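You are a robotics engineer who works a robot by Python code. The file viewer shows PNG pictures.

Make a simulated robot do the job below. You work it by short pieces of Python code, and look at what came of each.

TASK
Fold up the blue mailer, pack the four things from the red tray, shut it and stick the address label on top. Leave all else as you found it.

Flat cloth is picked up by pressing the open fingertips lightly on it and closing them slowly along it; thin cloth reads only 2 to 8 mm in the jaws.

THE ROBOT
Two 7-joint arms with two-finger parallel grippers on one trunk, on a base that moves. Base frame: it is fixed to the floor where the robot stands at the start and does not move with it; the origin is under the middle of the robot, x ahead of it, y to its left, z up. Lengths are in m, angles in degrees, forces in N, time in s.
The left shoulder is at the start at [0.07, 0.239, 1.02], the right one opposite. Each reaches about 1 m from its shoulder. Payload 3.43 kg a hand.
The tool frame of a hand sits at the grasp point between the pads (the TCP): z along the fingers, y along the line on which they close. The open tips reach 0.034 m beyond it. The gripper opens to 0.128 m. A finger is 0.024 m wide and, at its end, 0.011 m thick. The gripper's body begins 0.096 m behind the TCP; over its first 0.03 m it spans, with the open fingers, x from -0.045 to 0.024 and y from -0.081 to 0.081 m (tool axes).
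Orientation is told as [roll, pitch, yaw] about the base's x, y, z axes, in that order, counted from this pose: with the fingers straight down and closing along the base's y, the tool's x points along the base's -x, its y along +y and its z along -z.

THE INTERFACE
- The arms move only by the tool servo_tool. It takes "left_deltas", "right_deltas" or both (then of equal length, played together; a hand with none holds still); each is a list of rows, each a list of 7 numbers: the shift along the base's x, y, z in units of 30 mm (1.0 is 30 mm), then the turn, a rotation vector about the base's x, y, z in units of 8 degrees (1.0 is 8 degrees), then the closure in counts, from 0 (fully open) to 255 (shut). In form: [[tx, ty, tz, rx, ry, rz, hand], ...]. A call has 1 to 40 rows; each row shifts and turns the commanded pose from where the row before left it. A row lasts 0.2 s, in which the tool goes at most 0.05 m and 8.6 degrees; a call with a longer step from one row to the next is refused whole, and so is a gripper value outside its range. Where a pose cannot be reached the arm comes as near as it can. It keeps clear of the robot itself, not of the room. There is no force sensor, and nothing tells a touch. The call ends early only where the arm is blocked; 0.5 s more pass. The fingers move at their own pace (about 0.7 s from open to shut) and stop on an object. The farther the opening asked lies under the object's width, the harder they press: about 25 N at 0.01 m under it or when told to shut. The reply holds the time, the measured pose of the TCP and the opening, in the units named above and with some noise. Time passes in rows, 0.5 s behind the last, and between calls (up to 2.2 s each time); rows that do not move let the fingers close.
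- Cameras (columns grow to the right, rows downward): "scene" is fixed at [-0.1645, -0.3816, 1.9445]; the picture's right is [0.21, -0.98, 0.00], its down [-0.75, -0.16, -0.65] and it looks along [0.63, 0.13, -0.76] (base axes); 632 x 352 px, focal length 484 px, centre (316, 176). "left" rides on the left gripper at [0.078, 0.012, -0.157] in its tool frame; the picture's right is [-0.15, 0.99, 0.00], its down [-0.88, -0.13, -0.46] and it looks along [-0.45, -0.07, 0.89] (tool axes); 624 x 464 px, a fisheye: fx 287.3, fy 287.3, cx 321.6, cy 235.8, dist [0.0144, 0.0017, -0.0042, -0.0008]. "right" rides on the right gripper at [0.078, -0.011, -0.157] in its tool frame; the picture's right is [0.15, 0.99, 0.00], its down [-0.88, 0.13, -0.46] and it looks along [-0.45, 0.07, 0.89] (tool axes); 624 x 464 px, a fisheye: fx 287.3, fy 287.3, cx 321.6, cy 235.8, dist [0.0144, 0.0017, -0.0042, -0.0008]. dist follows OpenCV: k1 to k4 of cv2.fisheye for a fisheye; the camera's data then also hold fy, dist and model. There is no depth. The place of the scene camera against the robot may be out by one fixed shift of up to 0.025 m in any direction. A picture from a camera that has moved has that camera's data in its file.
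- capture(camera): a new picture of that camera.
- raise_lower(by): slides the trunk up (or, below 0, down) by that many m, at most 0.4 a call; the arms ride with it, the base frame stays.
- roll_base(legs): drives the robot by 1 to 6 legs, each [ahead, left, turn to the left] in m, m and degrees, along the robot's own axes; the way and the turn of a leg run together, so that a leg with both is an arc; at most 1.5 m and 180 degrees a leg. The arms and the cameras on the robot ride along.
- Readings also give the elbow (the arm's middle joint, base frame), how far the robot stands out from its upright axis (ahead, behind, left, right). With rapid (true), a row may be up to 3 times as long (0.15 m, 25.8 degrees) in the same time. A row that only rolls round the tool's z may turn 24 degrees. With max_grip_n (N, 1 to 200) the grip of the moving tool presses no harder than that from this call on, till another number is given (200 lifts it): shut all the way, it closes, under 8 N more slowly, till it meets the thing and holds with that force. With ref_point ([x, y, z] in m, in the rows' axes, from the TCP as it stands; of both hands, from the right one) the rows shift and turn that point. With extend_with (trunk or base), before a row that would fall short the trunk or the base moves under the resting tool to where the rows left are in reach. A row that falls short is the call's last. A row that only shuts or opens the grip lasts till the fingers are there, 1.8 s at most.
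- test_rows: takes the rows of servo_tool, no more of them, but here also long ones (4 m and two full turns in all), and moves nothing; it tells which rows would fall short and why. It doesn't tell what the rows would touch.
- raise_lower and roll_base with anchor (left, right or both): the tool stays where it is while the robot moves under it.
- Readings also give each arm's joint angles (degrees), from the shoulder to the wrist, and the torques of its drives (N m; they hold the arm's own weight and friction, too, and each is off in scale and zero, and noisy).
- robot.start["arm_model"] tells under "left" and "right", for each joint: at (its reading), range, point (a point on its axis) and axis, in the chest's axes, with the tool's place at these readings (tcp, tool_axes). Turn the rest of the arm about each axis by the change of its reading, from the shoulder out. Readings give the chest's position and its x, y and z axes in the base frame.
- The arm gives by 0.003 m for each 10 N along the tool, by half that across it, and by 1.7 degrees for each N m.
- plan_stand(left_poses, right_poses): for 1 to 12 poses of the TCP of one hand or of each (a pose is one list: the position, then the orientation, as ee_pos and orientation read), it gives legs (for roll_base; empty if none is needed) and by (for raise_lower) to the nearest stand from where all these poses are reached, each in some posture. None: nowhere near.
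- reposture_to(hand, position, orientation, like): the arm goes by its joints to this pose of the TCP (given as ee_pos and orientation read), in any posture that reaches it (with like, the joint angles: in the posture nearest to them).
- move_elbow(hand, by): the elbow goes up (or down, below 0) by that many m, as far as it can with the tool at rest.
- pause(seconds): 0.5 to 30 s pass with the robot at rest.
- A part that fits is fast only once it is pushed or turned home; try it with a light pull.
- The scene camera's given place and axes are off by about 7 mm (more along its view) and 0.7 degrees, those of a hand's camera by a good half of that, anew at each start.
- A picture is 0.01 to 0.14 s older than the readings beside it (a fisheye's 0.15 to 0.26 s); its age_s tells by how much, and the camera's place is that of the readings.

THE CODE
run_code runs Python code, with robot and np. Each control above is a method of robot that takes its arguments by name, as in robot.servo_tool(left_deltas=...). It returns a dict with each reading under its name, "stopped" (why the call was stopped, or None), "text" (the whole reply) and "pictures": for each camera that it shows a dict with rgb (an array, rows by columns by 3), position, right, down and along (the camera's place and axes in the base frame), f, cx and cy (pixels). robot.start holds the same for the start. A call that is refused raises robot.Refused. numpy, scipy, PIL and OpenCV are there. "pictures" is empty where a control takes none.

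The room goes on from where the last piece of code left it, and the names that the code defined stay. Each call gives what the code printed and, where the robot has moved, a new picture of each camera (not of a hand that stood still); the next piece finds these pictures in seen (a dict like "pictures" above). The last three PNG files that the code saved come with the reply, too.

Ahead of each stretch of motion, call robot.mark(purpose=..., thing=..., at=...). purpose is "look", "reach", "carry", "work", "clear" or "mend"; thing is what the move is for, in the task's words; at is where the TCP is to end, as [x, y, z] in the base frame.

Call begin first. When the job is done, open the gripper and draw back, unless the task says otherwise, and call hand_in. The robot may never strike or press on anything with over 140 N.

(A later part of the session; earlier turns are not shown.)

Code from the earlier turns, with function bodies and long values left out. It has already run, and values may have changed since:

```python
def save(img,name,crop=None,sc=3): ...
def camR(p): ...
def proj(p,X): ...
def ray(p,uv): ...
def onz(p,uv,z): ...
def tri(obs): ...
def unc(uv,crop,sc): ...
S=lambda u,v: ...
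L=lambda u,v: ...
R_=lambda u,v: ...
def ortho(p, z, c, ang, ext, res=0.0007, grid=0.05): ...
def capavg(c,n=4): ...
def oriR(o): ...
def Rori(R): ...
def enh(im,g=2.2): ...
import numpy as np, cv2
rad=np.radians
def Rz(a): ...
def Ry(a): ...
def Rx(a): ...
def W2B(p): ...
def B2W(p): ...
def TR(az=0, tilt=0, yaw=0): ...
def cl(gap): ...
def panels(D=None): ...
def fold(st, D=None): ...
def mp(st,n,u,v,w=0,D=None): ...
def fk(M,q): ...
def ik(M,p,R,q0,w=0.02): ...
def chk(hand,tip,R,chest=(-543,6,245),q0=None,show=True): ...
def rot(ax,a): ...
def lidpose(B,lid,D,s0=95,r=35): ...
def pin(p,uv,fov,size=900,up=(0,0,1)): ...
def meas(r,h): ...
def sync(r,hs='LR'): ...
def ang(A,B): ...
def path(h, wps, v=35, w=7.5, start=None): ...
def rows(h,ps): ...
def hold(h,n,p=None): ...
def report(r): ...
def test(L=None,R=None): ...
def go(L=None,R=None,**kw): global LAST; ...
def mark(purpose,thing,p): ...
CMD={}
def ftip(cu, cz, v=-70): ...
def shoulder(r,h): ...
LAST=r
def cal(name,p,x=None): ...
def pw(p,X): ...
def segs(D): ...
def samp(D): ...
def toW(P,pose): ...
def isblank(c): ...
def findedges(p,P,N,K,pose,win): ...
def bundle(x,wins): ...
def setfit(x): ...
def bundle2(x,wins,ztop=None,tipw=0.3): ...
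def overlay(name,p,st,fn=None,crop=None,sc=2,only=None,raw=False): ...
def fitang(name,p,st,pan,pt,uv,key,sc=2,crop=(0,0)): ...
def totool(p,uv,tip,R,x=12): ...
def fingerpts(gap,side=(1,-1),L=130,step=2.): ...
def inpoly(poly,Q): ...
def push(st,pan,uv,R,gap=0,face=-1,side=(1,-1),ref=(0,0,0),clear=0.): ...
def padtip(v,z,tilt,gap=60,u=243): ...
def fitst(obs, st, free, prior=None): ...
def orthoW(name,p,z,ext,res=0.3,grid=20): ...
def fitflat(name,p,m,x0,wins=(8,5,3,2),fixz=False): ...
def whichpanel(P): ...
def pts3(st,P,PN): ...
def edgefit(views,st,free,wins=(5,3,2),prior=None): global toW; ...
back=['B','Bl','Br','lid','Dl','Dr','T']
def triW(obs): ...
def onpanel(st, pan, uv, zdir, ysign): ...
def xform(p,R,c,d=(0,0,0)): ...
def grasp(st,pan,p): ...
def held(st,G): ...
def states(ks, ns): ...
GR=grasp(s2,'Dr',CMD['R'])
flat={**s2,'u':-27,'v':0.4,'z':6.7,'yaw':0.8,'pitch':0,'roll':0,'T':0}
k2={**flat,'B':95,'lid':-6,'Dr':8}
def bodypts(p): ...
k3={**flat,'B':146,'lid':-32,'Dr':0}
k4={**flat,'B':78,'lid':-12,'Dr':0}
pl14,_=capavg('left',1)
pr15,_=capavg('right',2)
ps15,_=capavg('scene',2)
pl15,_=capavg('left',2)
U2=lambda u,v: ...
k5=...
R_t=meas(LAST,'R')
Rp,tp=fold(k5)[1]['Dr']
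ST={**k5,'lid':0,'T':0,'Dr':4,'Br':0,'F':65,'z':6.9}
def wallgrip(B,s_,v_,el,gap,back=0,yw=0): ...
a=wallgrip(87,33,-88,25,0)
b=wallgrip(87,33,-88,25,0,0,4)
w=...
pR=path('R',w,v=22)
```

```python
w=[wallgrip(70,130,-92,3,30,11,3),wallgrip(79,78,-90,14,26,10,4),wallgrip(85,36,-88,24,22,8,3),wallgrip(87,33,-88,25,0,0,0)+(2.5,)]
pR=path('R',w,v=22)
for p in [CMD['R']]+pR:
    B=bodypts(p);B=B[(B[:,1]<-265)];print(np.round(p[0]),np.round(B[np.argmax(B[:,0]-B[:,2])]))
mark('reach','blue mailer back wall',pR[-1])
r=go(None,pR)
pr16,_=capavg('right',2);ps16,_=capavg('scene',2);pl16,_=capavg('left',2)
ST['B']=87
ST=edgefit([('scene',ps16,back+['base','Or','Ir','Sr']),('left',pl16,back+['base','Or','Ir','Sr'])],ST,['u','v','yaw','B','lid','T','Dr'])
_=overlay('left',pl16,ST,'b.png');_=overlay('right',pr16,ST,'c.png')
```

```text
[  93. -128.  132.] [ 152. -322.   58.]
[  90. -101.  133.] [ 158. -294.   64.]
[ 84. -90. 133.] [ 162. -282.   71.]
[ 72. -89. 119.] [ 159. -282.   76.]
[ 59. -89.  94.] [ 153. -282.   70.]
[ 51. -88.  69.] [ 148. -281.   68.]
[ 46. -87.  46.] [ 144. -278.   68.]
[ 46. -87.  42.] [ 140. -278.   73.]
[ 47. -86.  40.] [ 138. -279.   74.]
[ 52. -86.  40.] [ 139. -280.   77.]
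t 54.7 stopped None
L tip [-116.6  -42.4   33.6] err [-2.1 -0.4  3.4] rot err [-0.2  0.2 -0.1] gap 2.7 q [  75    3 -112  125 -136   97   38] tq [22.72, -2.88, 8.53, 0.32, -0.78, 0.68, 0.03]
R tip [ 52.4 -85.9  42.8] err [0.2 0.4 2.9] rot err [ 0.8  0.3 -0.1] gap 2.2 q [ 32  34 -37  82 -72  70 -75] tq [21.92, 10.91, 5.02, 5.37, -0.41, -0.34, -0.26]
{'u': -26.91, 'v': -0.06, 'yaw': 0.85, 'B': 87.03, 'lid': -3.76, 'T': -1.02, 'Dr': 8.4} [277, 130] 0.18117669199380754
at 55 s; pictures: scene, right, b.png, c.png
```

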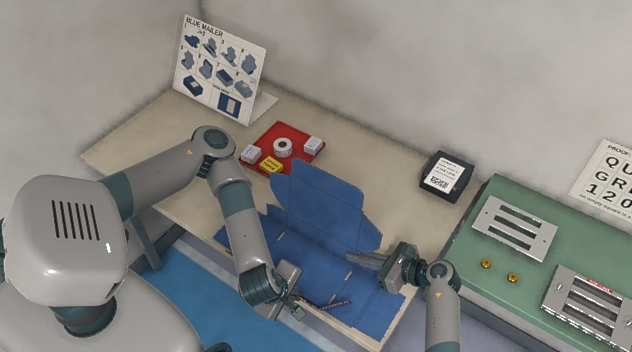

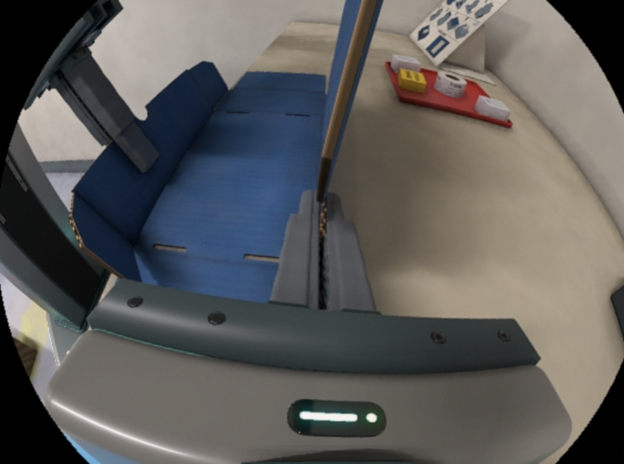

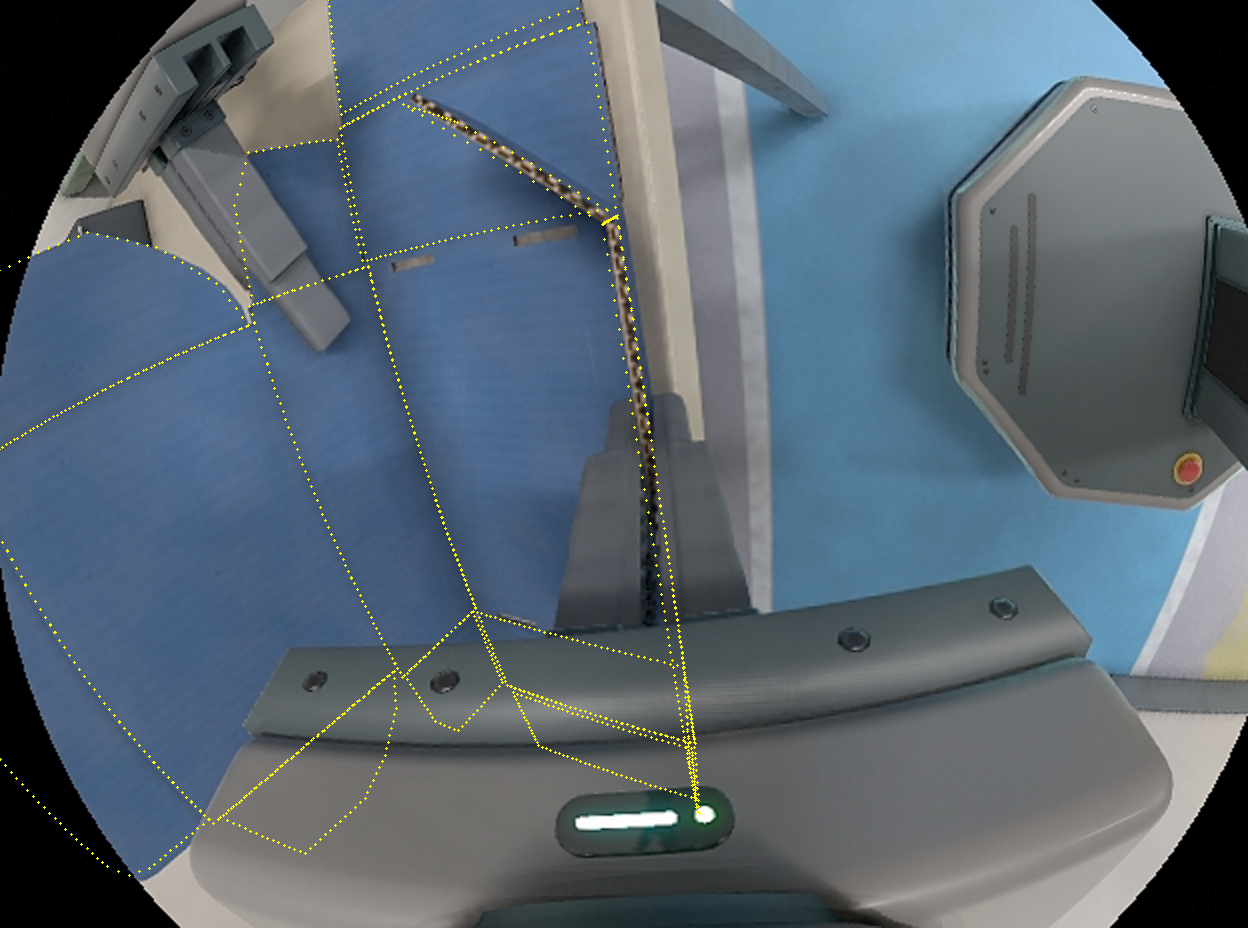

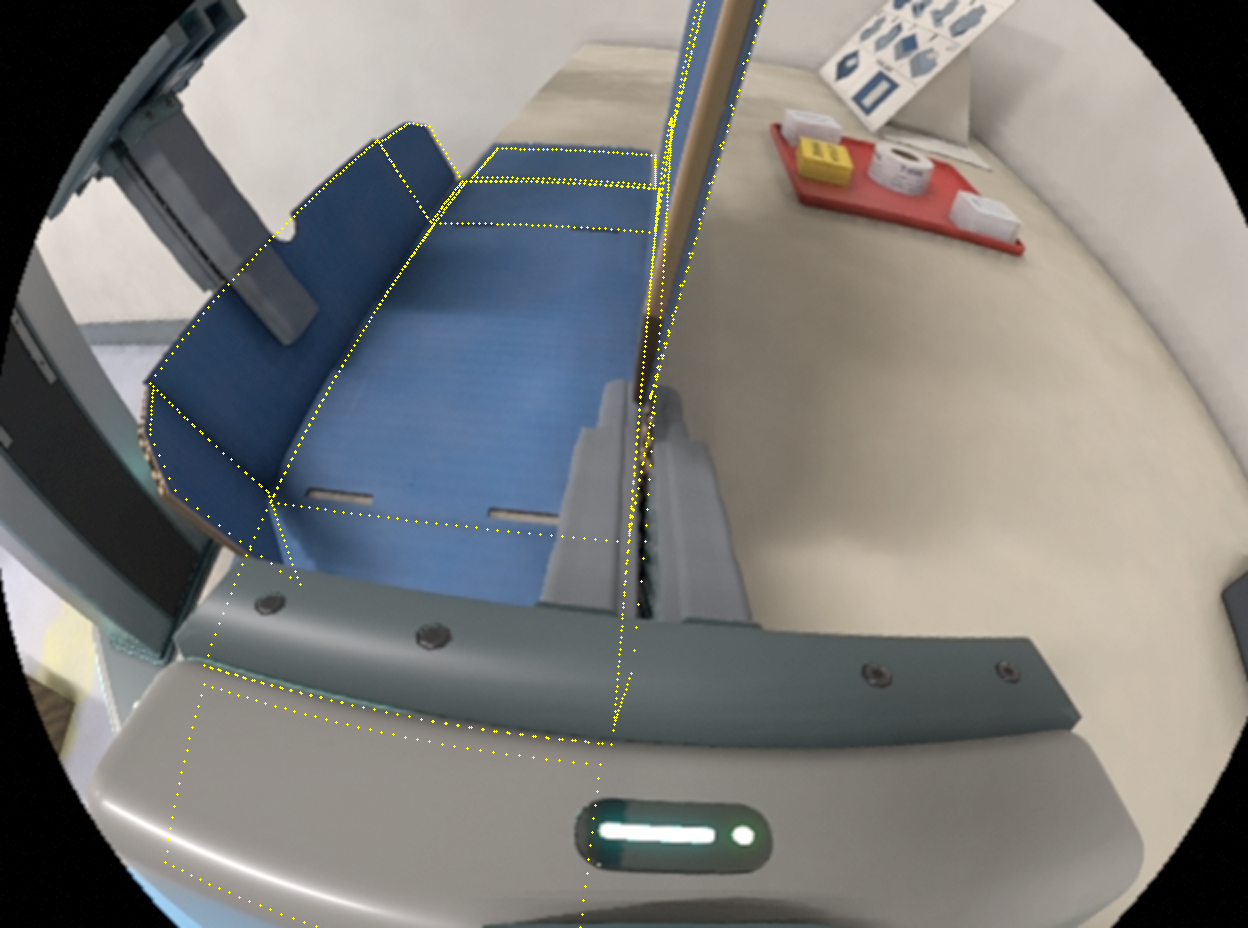

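```python
def boxpts(x,y,z,st=10):
    g=[np.linspace(a,b,max(2,int(abs(b-a)/st)+1)) for a,b in(x,y,z)];G=np.stack(np.meshgrid(*g,indexing='ij'),-1)
    m=np.zeros(G.shape[:3],bool);m[[0,-1]]=m[:,[0,-1]]=True;m[:,:,[0,-1]]=True;return G[m]
def handpts(h):
    sy=12 if h=='L' else -11
    return np.vstack([boxpts((-45,24),(-81,81),(-195,-130)),boxpts((-42,42),(-42,42),(-315,-195),14),boxpts((58,100),(sy-20,sy+20),(-225,-178))])
HP={h:handpts(h) for h in 'LR'}
def pdist(X,st,pan,T=None):
    R,t=(T or fold(st)[1])[pan];Q=(X-t)@R;V=np.array(panels()[pan][3],float);E=np.roll(V,-1,0)-V
    s_=np.clip(((Q[:,None,:2]-V)*E).sum(-1)/(E*E).sum(-1),0,1);d=np.linalg.norm(Q[:,None,:2]-V-s_[...,None]*E,axis=-1).min(1)
    d[inpoly(V,Q[:,:2])]=0;return np.hypot(d,Q[:,2]).min()-1.4
def clearance(h,ps,st,skip=(),lim=14,tag=''):
    T=fold(st)[1];worst={}
    pp=[]
    for a,b in zip([ps[0]]+ps,ps):
        pp+=[[(a[0]+b[0])/2,b[1],(a[2]+b[2])/2],b]
    for i,(t,R,g) in enumerate(pp):
        Xb=t+HP[h]@R.T;Xf=t+fingerpts(g,step=5)@R.T
        for n in T:
            for k,X in(('body',Xb),('fing',Xf)):
                if k=='fing' and n in skip: continue
                d=pdist(X,st,n,T)
                if d<lim and d<worst.get((k,n),(99,))[0]: worst[(k,n)]=(round(d),i//2)
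        z=min(Xb[:,2].min(),Xf[:,2].min())-5.4
        if z<worst.get('table',(lim,))[0]: worst['table']=(round(z),i//2)
    print(tag,worst)
ST.update(lid=-3,T=0,Dr=6)
L0=CMD['L']
R0=TR(-15,28,10)
tE=push(ST,'Fl',(-76.4-26,165),R0,clear=6)
pA=path('L',[(None,None,26,1),(L0[0]-58*L0[1][:,2],L0[1],26,2),((-160,70,95),TR(-5,27,50),5),((-152,158,62),R0,0),(tE,R0,0,1.5)],v=38,w=8.3)
w=[]
for ph,az,tl in [(30,-35,24),(60,-65,19),(90,-90,14),(118,-105,8),(140,-110,5)]:
    R=TR(az,tl,5); w.append((push({**ST,'Fl':ph},'Fl',(-76.4-24,165),R),R,0))
pB=path('L',w,v=20,start=pA[-1])
R1=TR(-100,35,0)
tE=push(ST,'Bl',(76.4+27,163),R1,clear=6)
pC=path('L',[(w[3][0],TR(-100,10,3),0,1.2),(w[2][0]+[6,6,0],TR(-95,15,0),0,1.2),((-10,185,42),TR(-95,27,0),0),((45,218,38),R1,0),((78,200,35),R1,0),(tE,R1,0,1.5)],v=35,start=pB[-1])
w2=[]
for ph,az,tl in [(30,-98,33),(60,-90,29),(90,-75,25),(115,-58,23),(138,-45,23)]:
    R=TR(az,tl,0); w2.append((push({**ST,'Bl':ph},'Bl',(76.4+27,163),R),R,0))
pD=path('L',w2,v=20,start=pC[-1])
for x in w+w2: print(np.round(x[0]))
clearance('L',pA[3:],ST,tag='A');clearance('L',pB,ST,['Fl'],tag='B');clearance('L',pC,{**ST,'Fl':70},['Fl'],tag='C');clearance('L',pD,{**ST,'Fl':70},['Bl'],tag='D')
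test(pA+pB+pC+pD)
```

```text
[-107.  166.   33.]
[-83. 152.  44.]
[-70. 126.  50.]
[-69. 104.  50.]
[-75.  86.  47.]
[ 38. 165.  34.]
[ 15. 153.  36.]
[  1. 126.  36.]
[ -0. 108.  36.]
[ 6. 90. 36.]
A {('fing', 'Fl'): (4, 10), 'table': (9, 11)}
B {}
C {('fing', 'Bl'): (6, 9), ('body', 'Dl'): (1, 9)}
D {('body', 'Dl'): (-1, 2)}
40 rows: left hand would fall short: row 7, 8, 9, 10, 11, 12, 13 (row 7: joint 4 at its end (1 is at the shoulder); short by 0.006 m and 1.0 degrees; another posture of the arm reaches the last pose; with extend_with the robot looks for a place from which the rows are in reach)
at 55 s; pictures: scene
```

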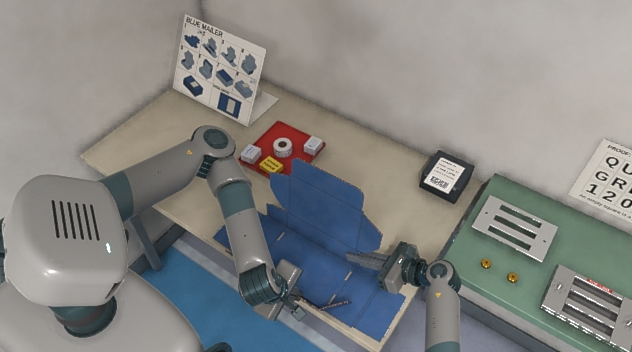

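```python
R0=TR(-15,3,8)
tE=push(ST,'Fl',(-76.4-28,163),R0,clear=6)
pA=path('L',[(None,None,26,1),(L0[0]-56*L0[1][:,2],L0[1],26,2),((-150,70,92),TR(-5,10,50),5),((-154,152,68),R0,0),(tE,R0,0,1.5)],v=38,w=8.3)
w=[]
for ph,F_,az,tl in [(30,72,-45,10),(60,75,-70,15),(90,72,-90,14),(118,66,-105,8),(138,62,-110,5)]:
    R=TR(az,tl,5); w.append((push({**ST,'F':F_,'Fl':ph},'Fl',(-76.4-24,163),R),R,0))
pB=path('L',w,v=20,start=pA[-1])
R1=TR(-95,47,0)
tE=push(ST,'Bl',(76.4+27,161),R1,clear=6)
pC=path('L',[(w[3][0]+[2,0,0],TR(-100,10,3),0,1.2),(w[2][0]+[3,6,0],TR(-95,17,0),0,1.2),((-10,185,42),TR(-95,35,0),0),((45,222,38),R1,0),((80,200,35),R1,0),(tE,R1,0,1.5)],v=35,start=pB[-1])
w2=[]
for ph,az,tl in [(30,-92,45),(60,-82,38),(90,-68,31),(115,-55,26),(138,-45,24)]:
    R=TR(az,tl,0); w2.append((push({**ST,'Bl':ph},'Bl',(76.4+27,161),R),R,0))
pD=path('L',w2,v=20,start=pC[-1])
for x in w+w2: print(np.round(x[0]))
clearance('L',pA[3:],ST,tag='A');clearance('L',pB,ST,['Fl'],tag='B');clearance('L',pC,{**ST,'Fl':70},['Fl'],tag='C');clearance('L',pD,{**ST,'Fl':70},['Bl'],tag='D')
test(pA+pB+pC+pD)
```

```text
[-108.  166.   32.]
[-79. 152.  39.]
[-67. 126.  45.]
[-69. 105.  49.]
[-77.  89.  49.]
[ 39. 163.  34.]
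[ 16. 151.  36.]
[  3. 126.  36.]
[  2. 109.  36.]
[ 7. 92. 36.]
A {('fing', 'F'): (12, 8), ('fing', 'Fl'): (5, 11), 'table': (10, 11)}
B {}
C {('fing', 'Bl'): (6, 9)}
D {('body', 'Dl'): (5, 2)}
40 rows: every row is in reach
at 55 s; pictures: scene
```

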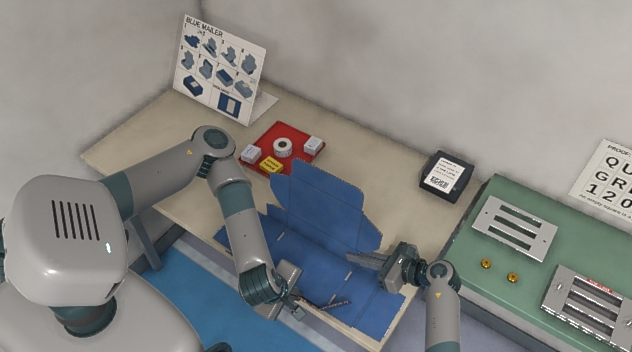

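```python
w2=[]
for ph,az,tl in [(30,-84,46),(60,-72,40),(90,-62,32),(115,-53,26),(138,-45,24)]:
    R=TR(az,tl,0); w2.append((push({**ST,'Bl':ph},'Bl',(76.4+27,161),R),R,0))
pD=path('L',w2,v=20,start=pC[-1]);clearance('L',pD,{**ST,'Fl':70},['Bl'],tag='D')
mark('reach','blue mailer left front ear',pA[-1]);r=go(pA)
mark('work','blue mailer left front ear',pB[-1]);r=go(pB)
pr17,_=capavg('right',1);pl17,_=capavg('left',1)
_=overlay('left',pl17,{**ST,'F':62,'Fl':138},'a.png');_=overlay('right',pr17,{**ST,'F':62,'Fl':138},'b.png',(60,10,360,260),4)
```

```text
D {}
t 59.2 stopped None
L tip [-153.8  161.7   18.4] err [-1.9  0.5  2.1] rot err [-0.1 -0.2  0.4] gap 0.1 q [  90   32 -127  135 -122   65  -61] tq [22.47, -2.21, 8.0, 1.31, -0.3, -0.16, -0.05]
R tip [ 52.6 -85.7  42.8] err [0.4 0.6 2.9] rot err [ 0.8  0.3 -0.1] gap 2.2 q [ 32  34 -37  82 -72  70 -75] tq [21.2, 11.08, 3.79, 6.46, -0.39, -0.23, -0.16]
t 61.3 stopped None
L tip [-77.1  87.2  52.2] err [ 0.3 -1.7  3.7] rot err [-0.1 -0.   0.3] gap 0.1 q [  95   26 -121  120 -100   58  -80] tq [25.4, -2.68, 9.33, -0.38, -0.34, -0.35, -0.03]
R tip [ 53.  -85.6  42.5] err [0.8 0.7 2.7] rot err [0.5 0.2 0. ] gap 2.6 q [ 32  34 -37  83 -72  70 -74] tq [21.42, 11.2, 4.01, 6.64, -0.22, 0.26, -0.22]
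at 61 s; pictures: scene, left, a.png, b.png
```

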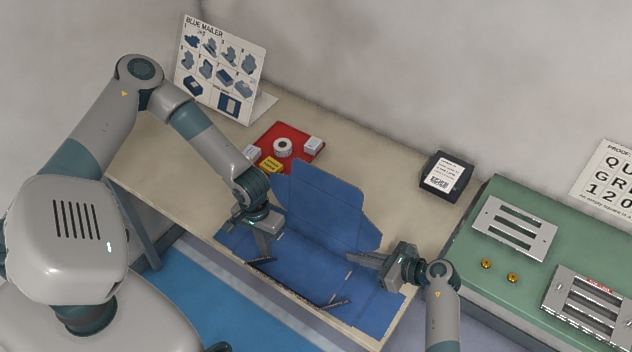

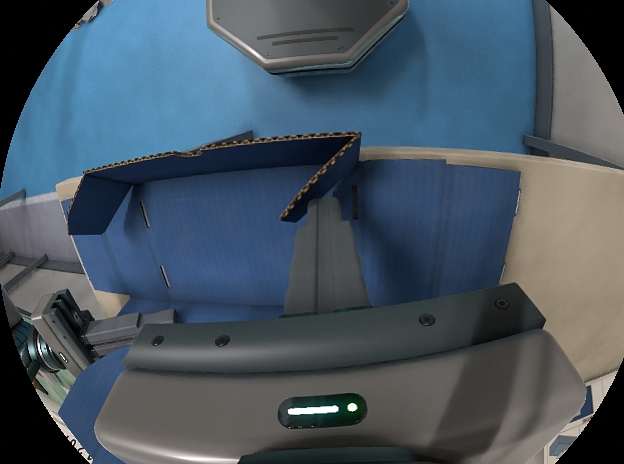

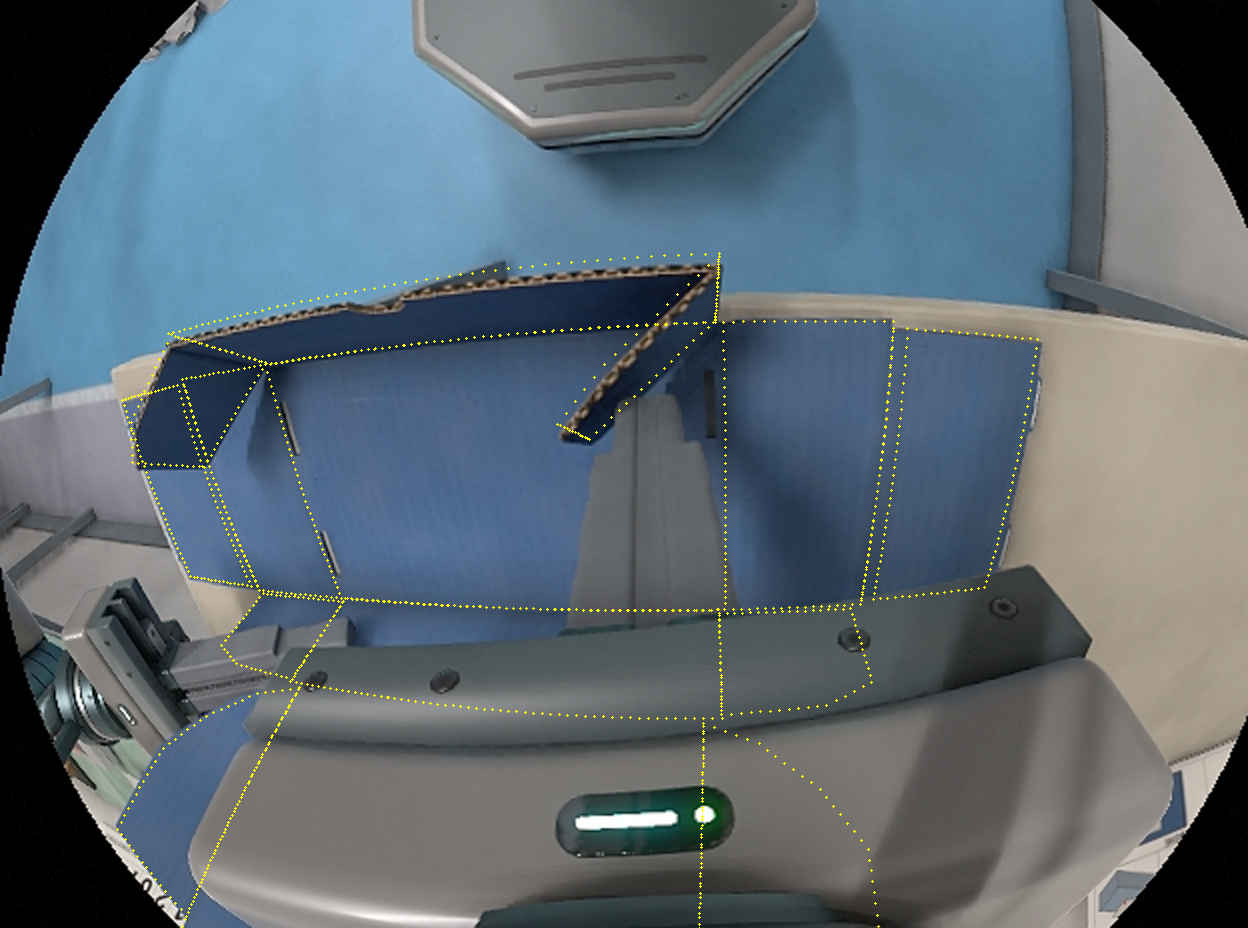

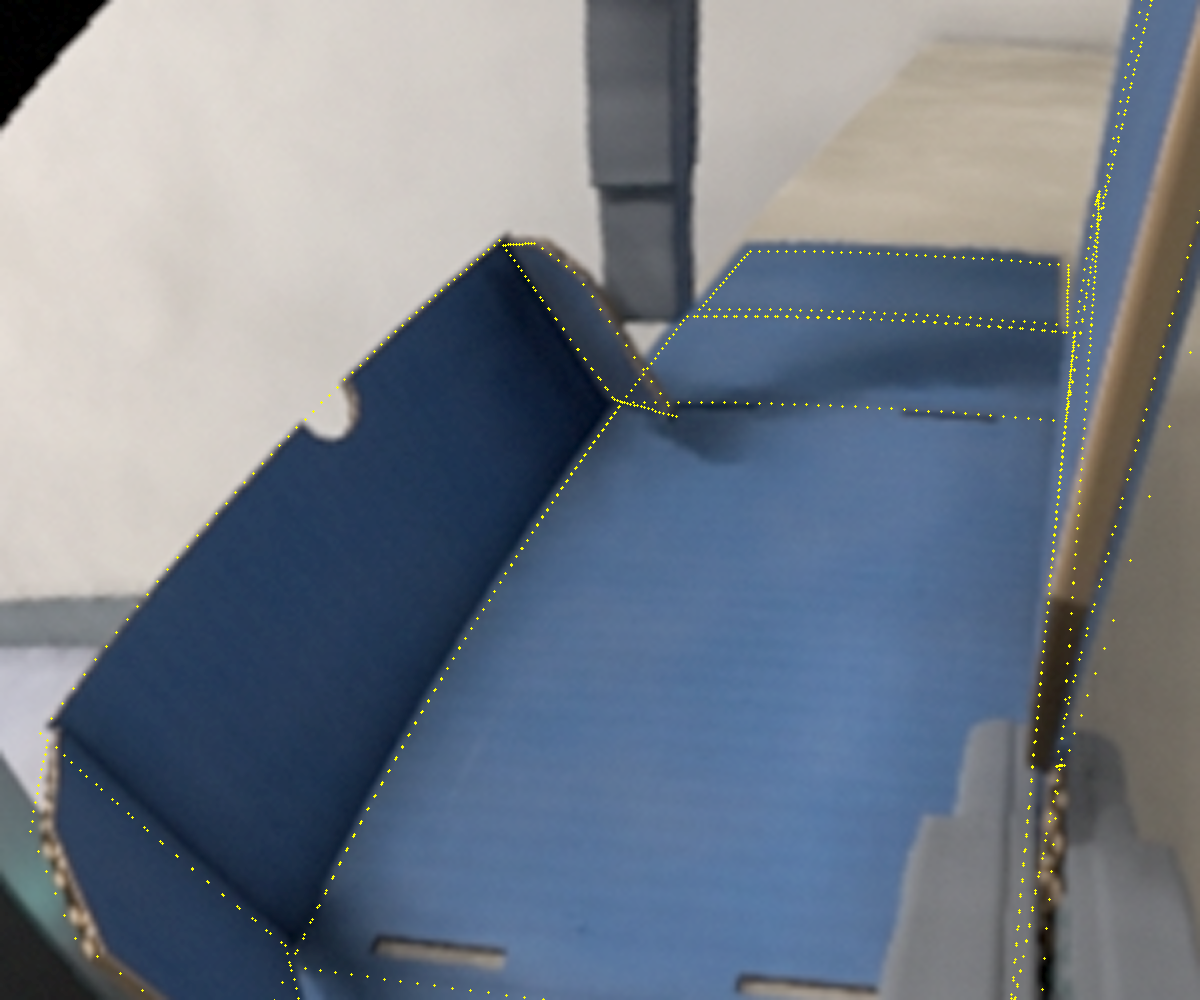

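```python
mark('reach','blue mailer left back ear',pC[-1]);r=go(pC)
pr18,_=capavg('right',2);pl18,_=capavg('left',2)
_=overlay('left',pl18,{**ST,'Fl':70},'a.png');_=overlay('right',pr18,{**ST,'Fl':70},'b.png',(60,10,360,260),4)
```

```text
t 64.0 stopped None
L tip [ 67.7 163.1  33.7] err [0.  0.8 0.9] rot err [-0.   0.2 -0.1] gap 0.1 q [  68   46  -92   83  -53   52 -167] tq [25.4, 3.71, 10.33, 0.5, 0.28, -0.3, 0.04]
R tip [ 52.8 -85.2  42.3] err [0.6 1.1 2.4] rot err [0.2 0.2 0.1] gap 2.3 q [ 32  34 -36  83 -74  71 -74] tq [20.11, 10.55, 5.04, 5.52, 0.41, 0.05, -0.36]
at 64 s; pictures: scene, left, a.png, b.png
```

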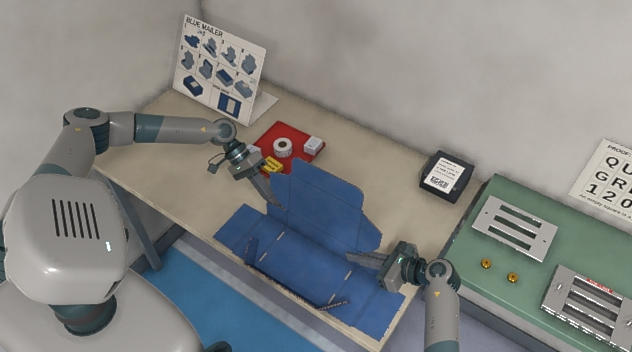

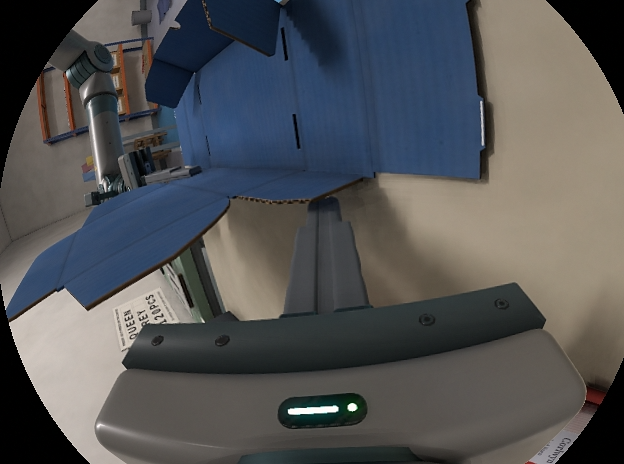

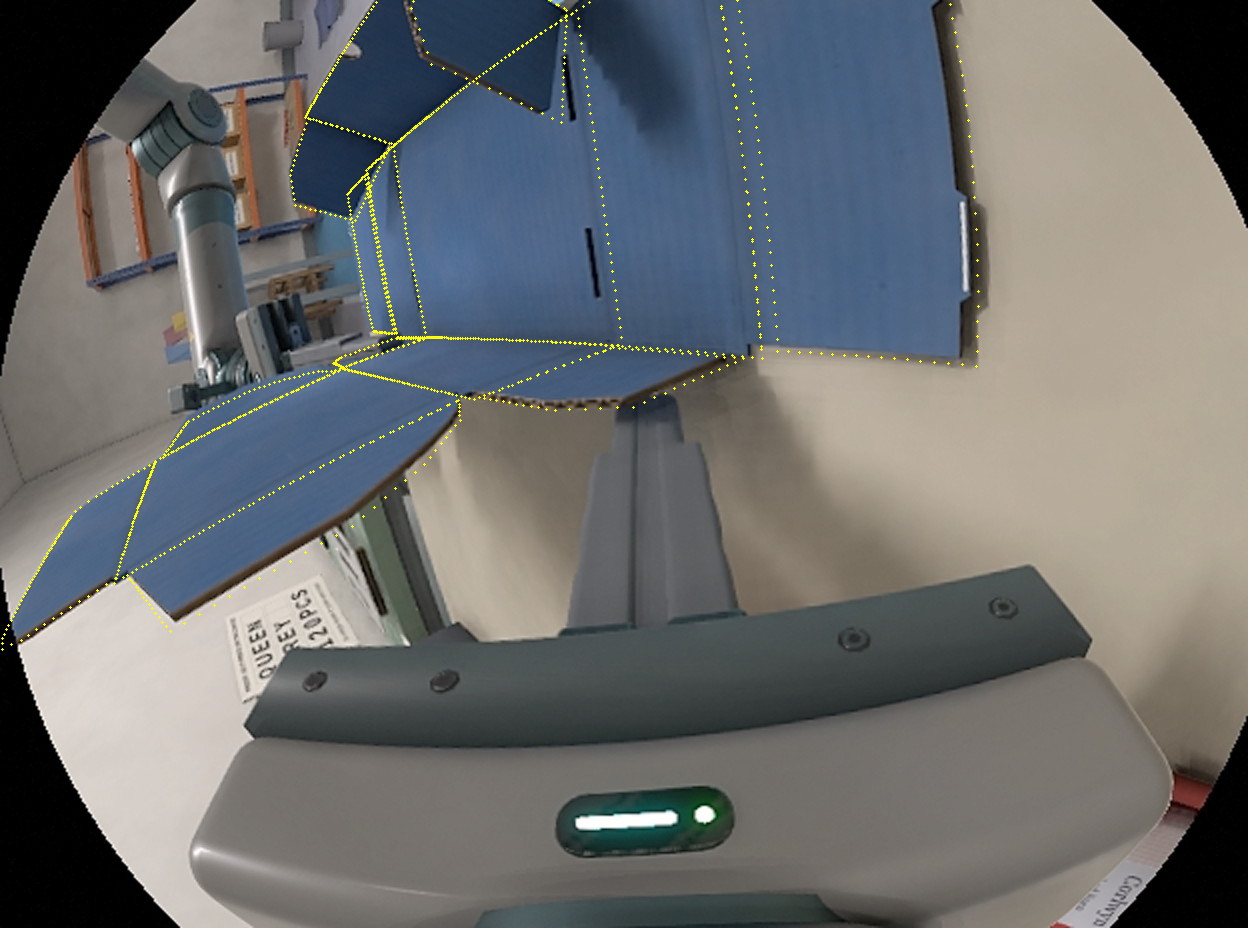

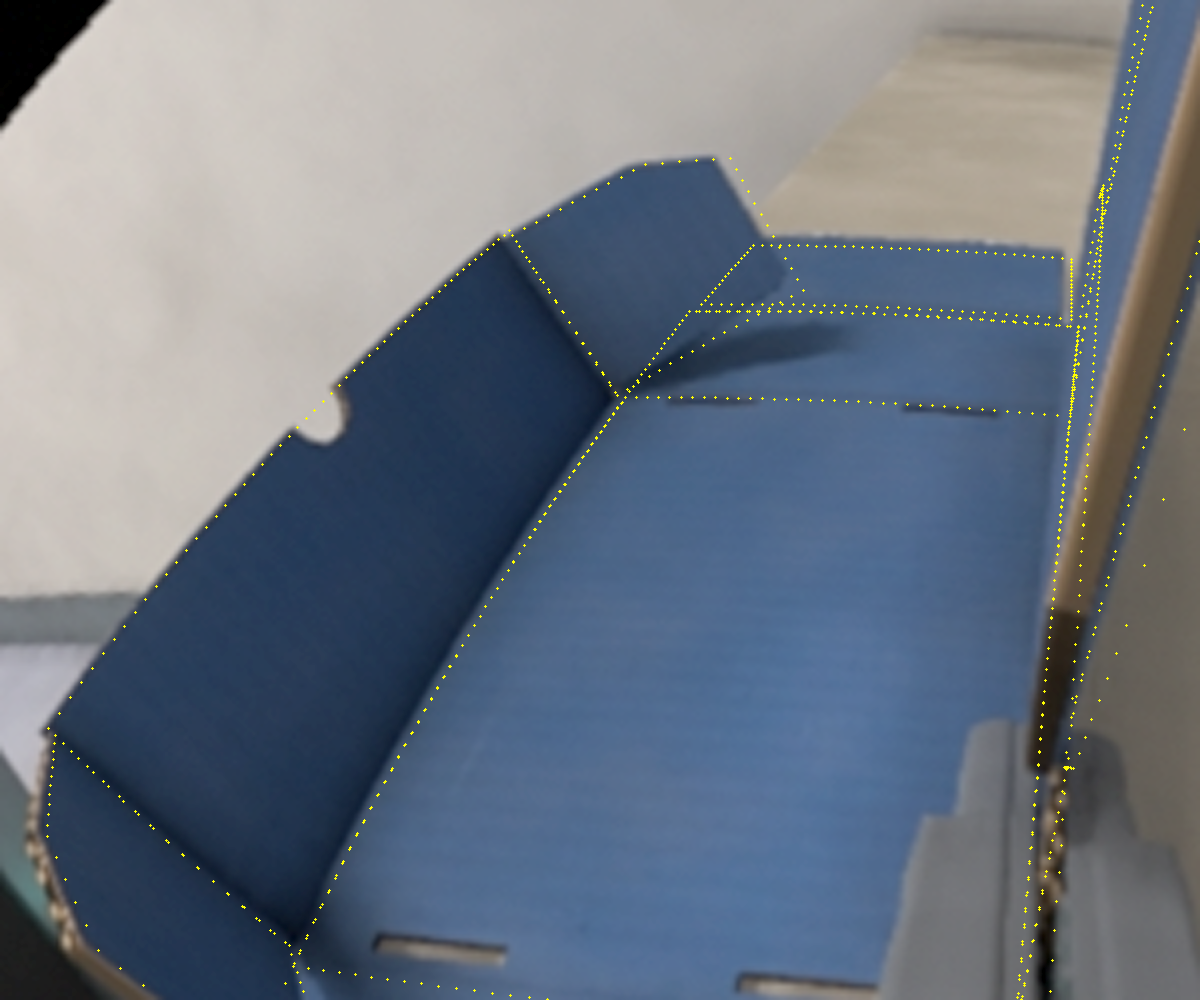

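```python
ST['Fl']=70
s_=fitst([('left',pl18,'Il',(70.9,269.1,1.4),U2(961,357)),('left',pl18,'Ol',(76.4,193.2,1.4),U2(749,355)),('left',pl18,'Dl',(271.5,171),U2(175,619)),('left',pl18,'Bl',(132,187.2),U2(622,403)),('right',pr18,'Il',(70.9,269.1,1.4),unc((1062,252),(60,10),4)),('right',pr18,'F',(-149.1,115),unc((502,234),(60,10),4))],ST,['roll','z','v','u','F','lid'])
mark('work','blue mailer left back ear',pD[-1]);r=go(pD)
pl19,_=capavg('left',1)
_=overlay('left',pl19,{**s_,'Bl':135},'a.png')
```

```text
{'roll': 1.3, 'z': 2.8, 'v': -3.7, 'u': -28.5, 'F': 66.9, 'lid': -4.2} [-0.2  1.8  0.5 -1.  -0.5  0.4 -0.3 -1.9  1.5  0.7  0.4  0.9]
t 66.0 stopped None
L tip [ 5.7 91.9 38.2] err [-1.8  0.3  2.2] rot err [-0.   0.   0.2] gap 0.1 q [  79   38 -107  120 -129   57  -86] tq [24.15, -0.99, 10.13, 1.11, -0.57, -0.56, -0.03]
R tip [ 51.8 -84.9  42.8] err [-0.4  1.3  2.9] rot err [0.2 0.3 0.1] gap 2.3 q [ 32  34 -37  82 -73  71 -74] tq [21.11, 10.72, 4.95, 5.82, 0.05, -0.28, -0.26]
at 66 s; pictures: scene, left, a.png
```

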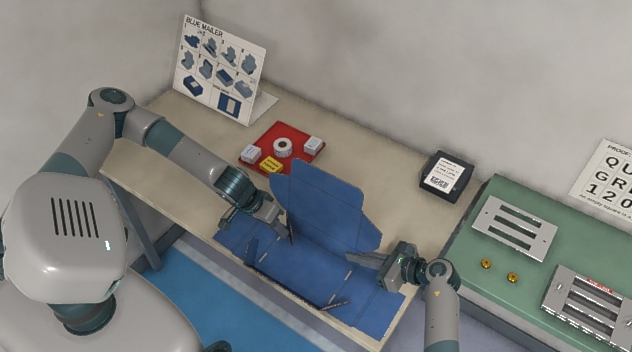

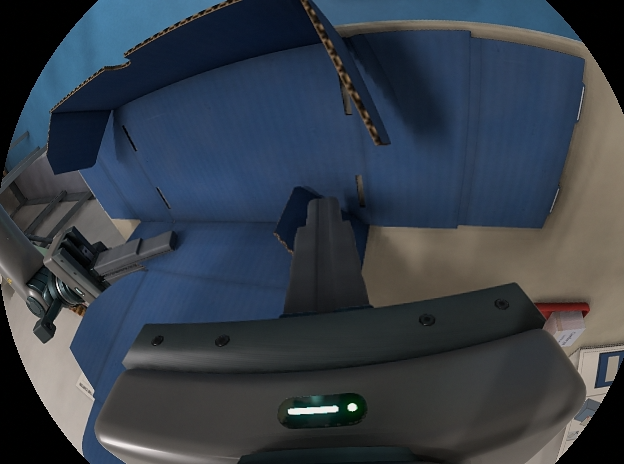

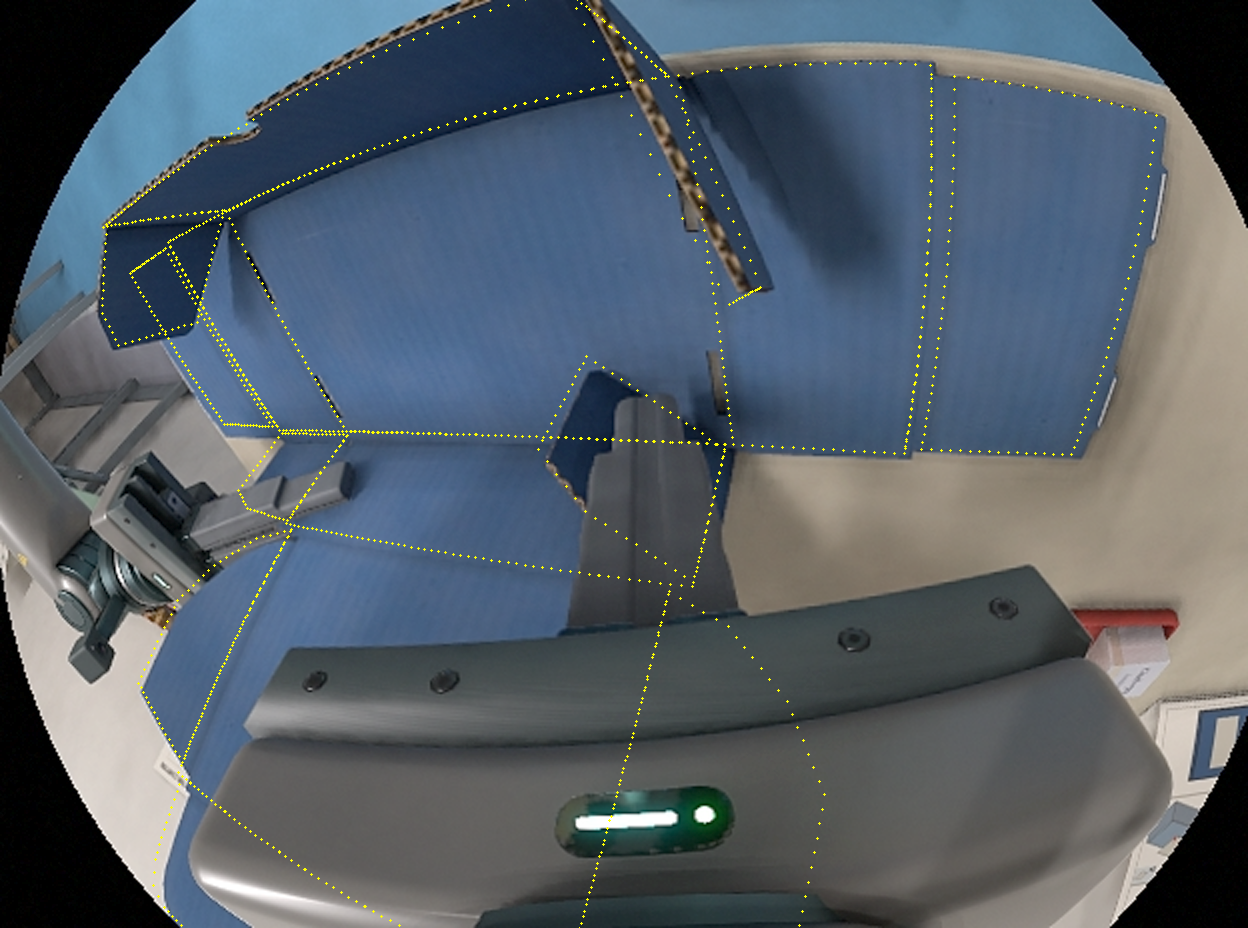

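```python
ST.update(Bl=71,F=65)
GB=grasp(ST,'B',CMD['R'])
def rolled(st,a,pv,d=(0,0,0)):
    c=np.array([0,pv,5.4]);b=c+Rx(a)@(np.array([st['u'],st['v'],st['z']])-c)+d
    return {**st,'u':b[0],'v':b[1],'z':b[2],'roll':a}
SF={**ST,'v':ST['v']+10,'B':78,'roll':0}
SR=rolled(SF,8,-177)
RW=TR(-80,45,5)
pL=path('L',[(w2[3][0],TR(-53,26,0),0,1.3),(w2[2][0],TR(-60,29,0),0,1.3),((0,160,45),TR(-68,33,0),0),((-18,235,72),TR(-76,40,3),0),((-28,302,62),RW,0),((-28,305,22),RW,0)],v=38)
SS=states([{**ST,'roll':0},SR],[5]);pR=hold('R',6)+[held(x,GB) for x in SS]
B=bodypts(pR[-1]);print(np.round(B[B[:,0]>100]),len(pL),len(pR))
for i,p in enumerate(pL[3:],3): clearance('L',[p],([{**ST,'roll':0}]*6+SS+[SS[-1]]*9)[i],['Bl'],tag=str(i))
pW=path('L',[((-28,262,19),RW,0)],start=pL[-1]);clearance('L',pW,SR)
test(pL+pW,pR)
```

```text
[[ 142. -215.   31.]
 [ 149. -277.   49.]
 [ 155. -195.   95.]
 [ 162. -257.  114.]] 9 11
3 {}
4 {}
5 {}
6 {}
7 {}
8 {'table': (8, 0)}
 {'table': (5, 1), ('fing', 'Il'): (11, 1)}
11 rows: every row is in reach
at 66 s; pictures: scene
```

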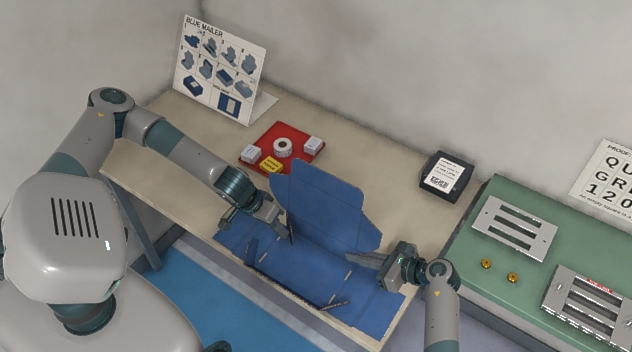

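```python
mark('reach','blue mailer left side wall',pL[-1]);r=go(pL,pR)
pr20,_=capavg('right',2);pl20,_=capavg('left',2)
_=overlay('left',pl20,SR,'a.png');_=overlay('right',pr20,SR,'b.png',(60,10,360,260),4)
```

```text
t 69.6 stopped None
L tip [-29.6 307.1  23.2] err [-1.6  2.1  1.2] rot err [-0.2 -0.1  0. ] gap 0.1 q [  56   70  -86  102  -58   41 -172] tq [16.76, 9.43, 9.91, 1.02, 0.15, -0.32, 0.0]
R tip [ 57.2 -82.1  53.1] err [-0.2 -0.2  0.3] rot err [-0.2  0.1  0.1] gap 2.3 q [ 33  31 -35  74 -65  77 -74] tq [26.15, 9.82, 6.79, 8.32, 1.72, -0.23, -0.18]
at 70 s; pictures: scene, right, left, a.png, b.png
```

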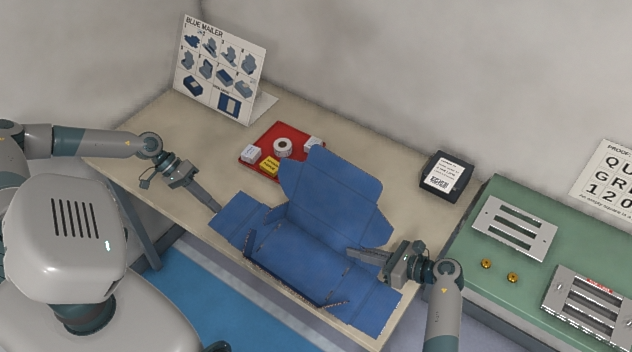

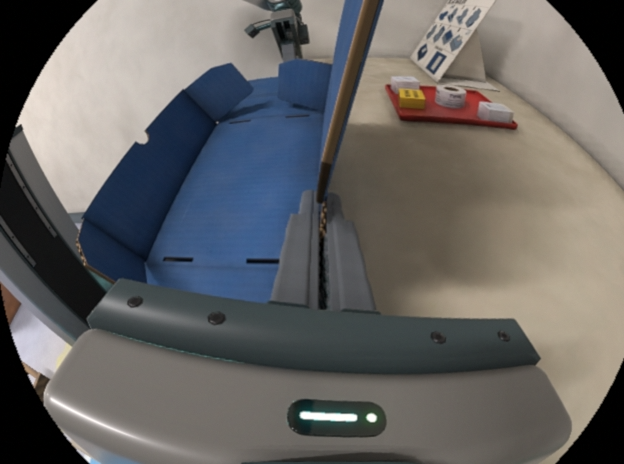

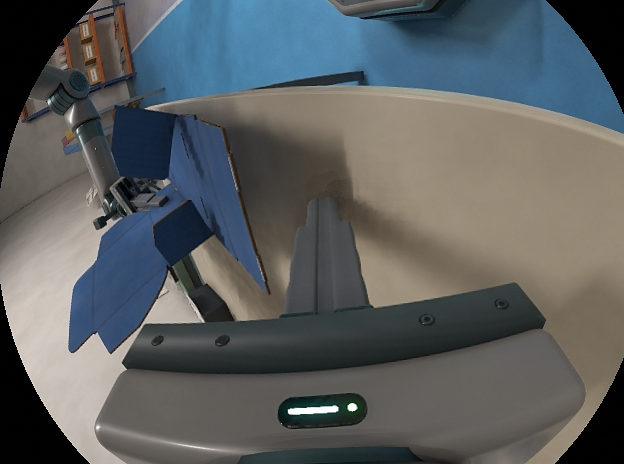

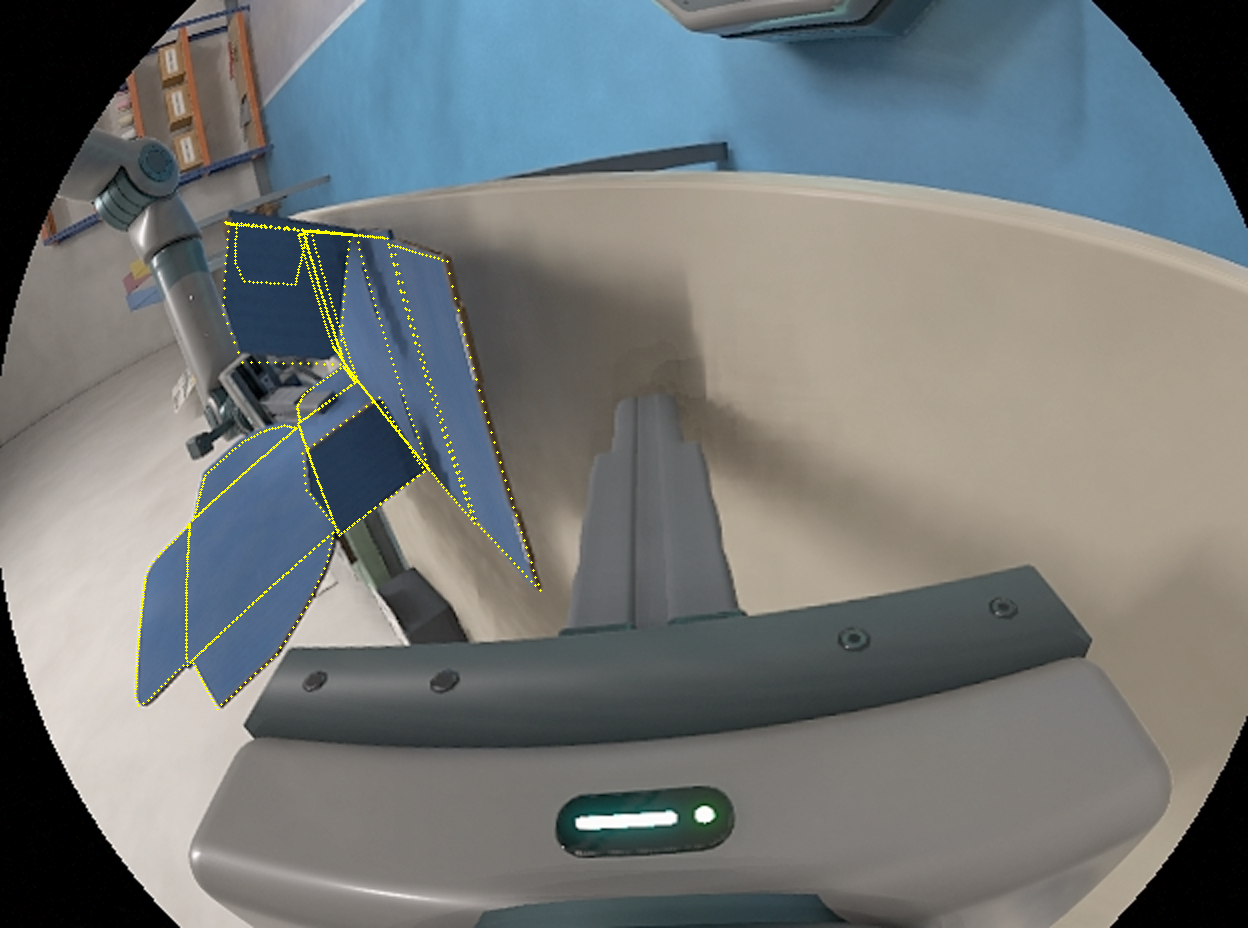

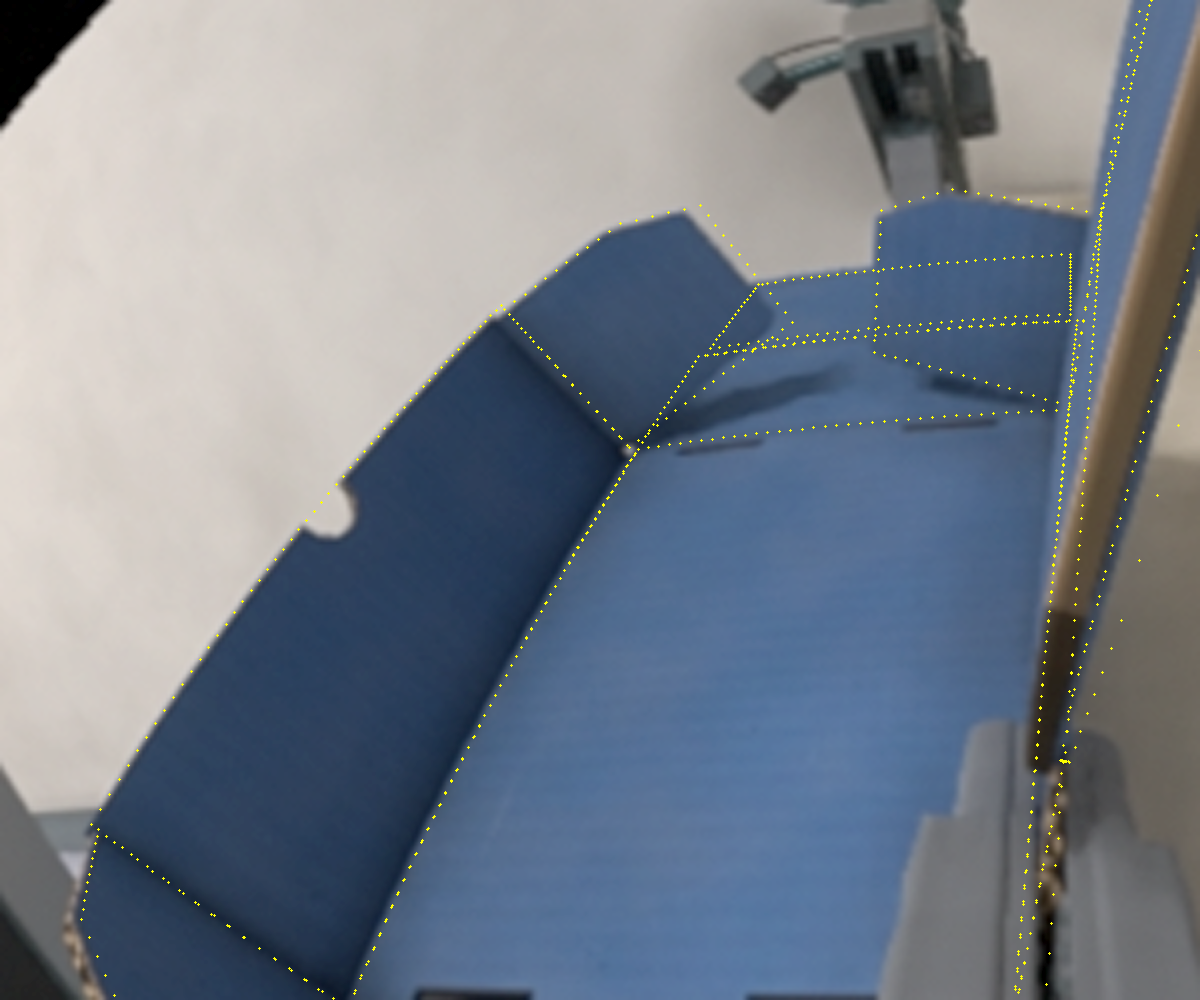

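```python
SF.update(z=6.6)
SU={**SF,'B':87}
w=[((-26,263,20),RW,0,1.5),((-25,249,33),RW,0,1.5),((-23,215,48),TR(-82,43,4),0,2.5)]
for O,r_,az,tl in [(52,60,-84,41),(72,57,-87,35),(90,55,-90,28)]:
    R=TR(az,tl,2 if O<90 else 0.85); w.append((push({**SF,'Ol':O},'Ol',(3,118.3+r_),R),R,0,2.3))
pL=path('L',w)
pR=hold('R',2)+[held(x,GB) for x in states([SR,{**SF}],[4])];pR+=hold('R',len(pL)-len(pR)-3,pR[-1])+[held(x,GB) for x in states([SF,SU],[3])]
print([np.round(x[0]) for x in w],len(pL),len(pR));clearance('L',pL[-3:],{**SU,'Ol':90},['Ol'])
test(pL,pR)
mark('work','blue mailer left side wall',pL[-1]);r=go(pL,pR)
pr21,_=capavg('right',2);pl21,_=capavg('left',2)
S1={**SU,'Ol':90,'Fl':90,'Bl':90}
_=overlay('left',pl21,S1,'a.png');_=overlay('right',pr21,S1,'b.png',(60,0,360,250),4)
```

```text
[array([-26, 263,  20]), array([-25, 249,  33]), array([-23, 215,  48]), array([-26., 174.,  47.]), array([-26., 157.,  57.]), array([-26., 139.,  62.])] 13 13
 {('fing', 'Bl'): (-1, 2), ('fing', 'Fl'): (13, 2), ('fing', 'Sl'): (7, 2), ('fing', 'Il'): (10, 2)}
13 rows: every row is in reach
t 72.6 stopped None
L tip [-26.  139.9  64.9] err [-0.2  1.4  3.2] rot err [0.1 0.  0. ] gap 0.1 q [  76   50  -98  115  -93   52 -118] tq [22.73, -0.18, 10.82, 1.3, 0.2, -0.84, 0.01]
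R tip [ 52.1 -77.3  42.8] err [-0.1 -1.1  3.2] rot err [0.4 0.3 0.3] gap 2.3 q [ 32  33 -37  82 -73  70 -74] tq [22.37, 8.91, 4.12, 6.64, 0.23, -0.6, -0.08]
at 73 s; pictures: scene, right, left, a.png, b.png
```

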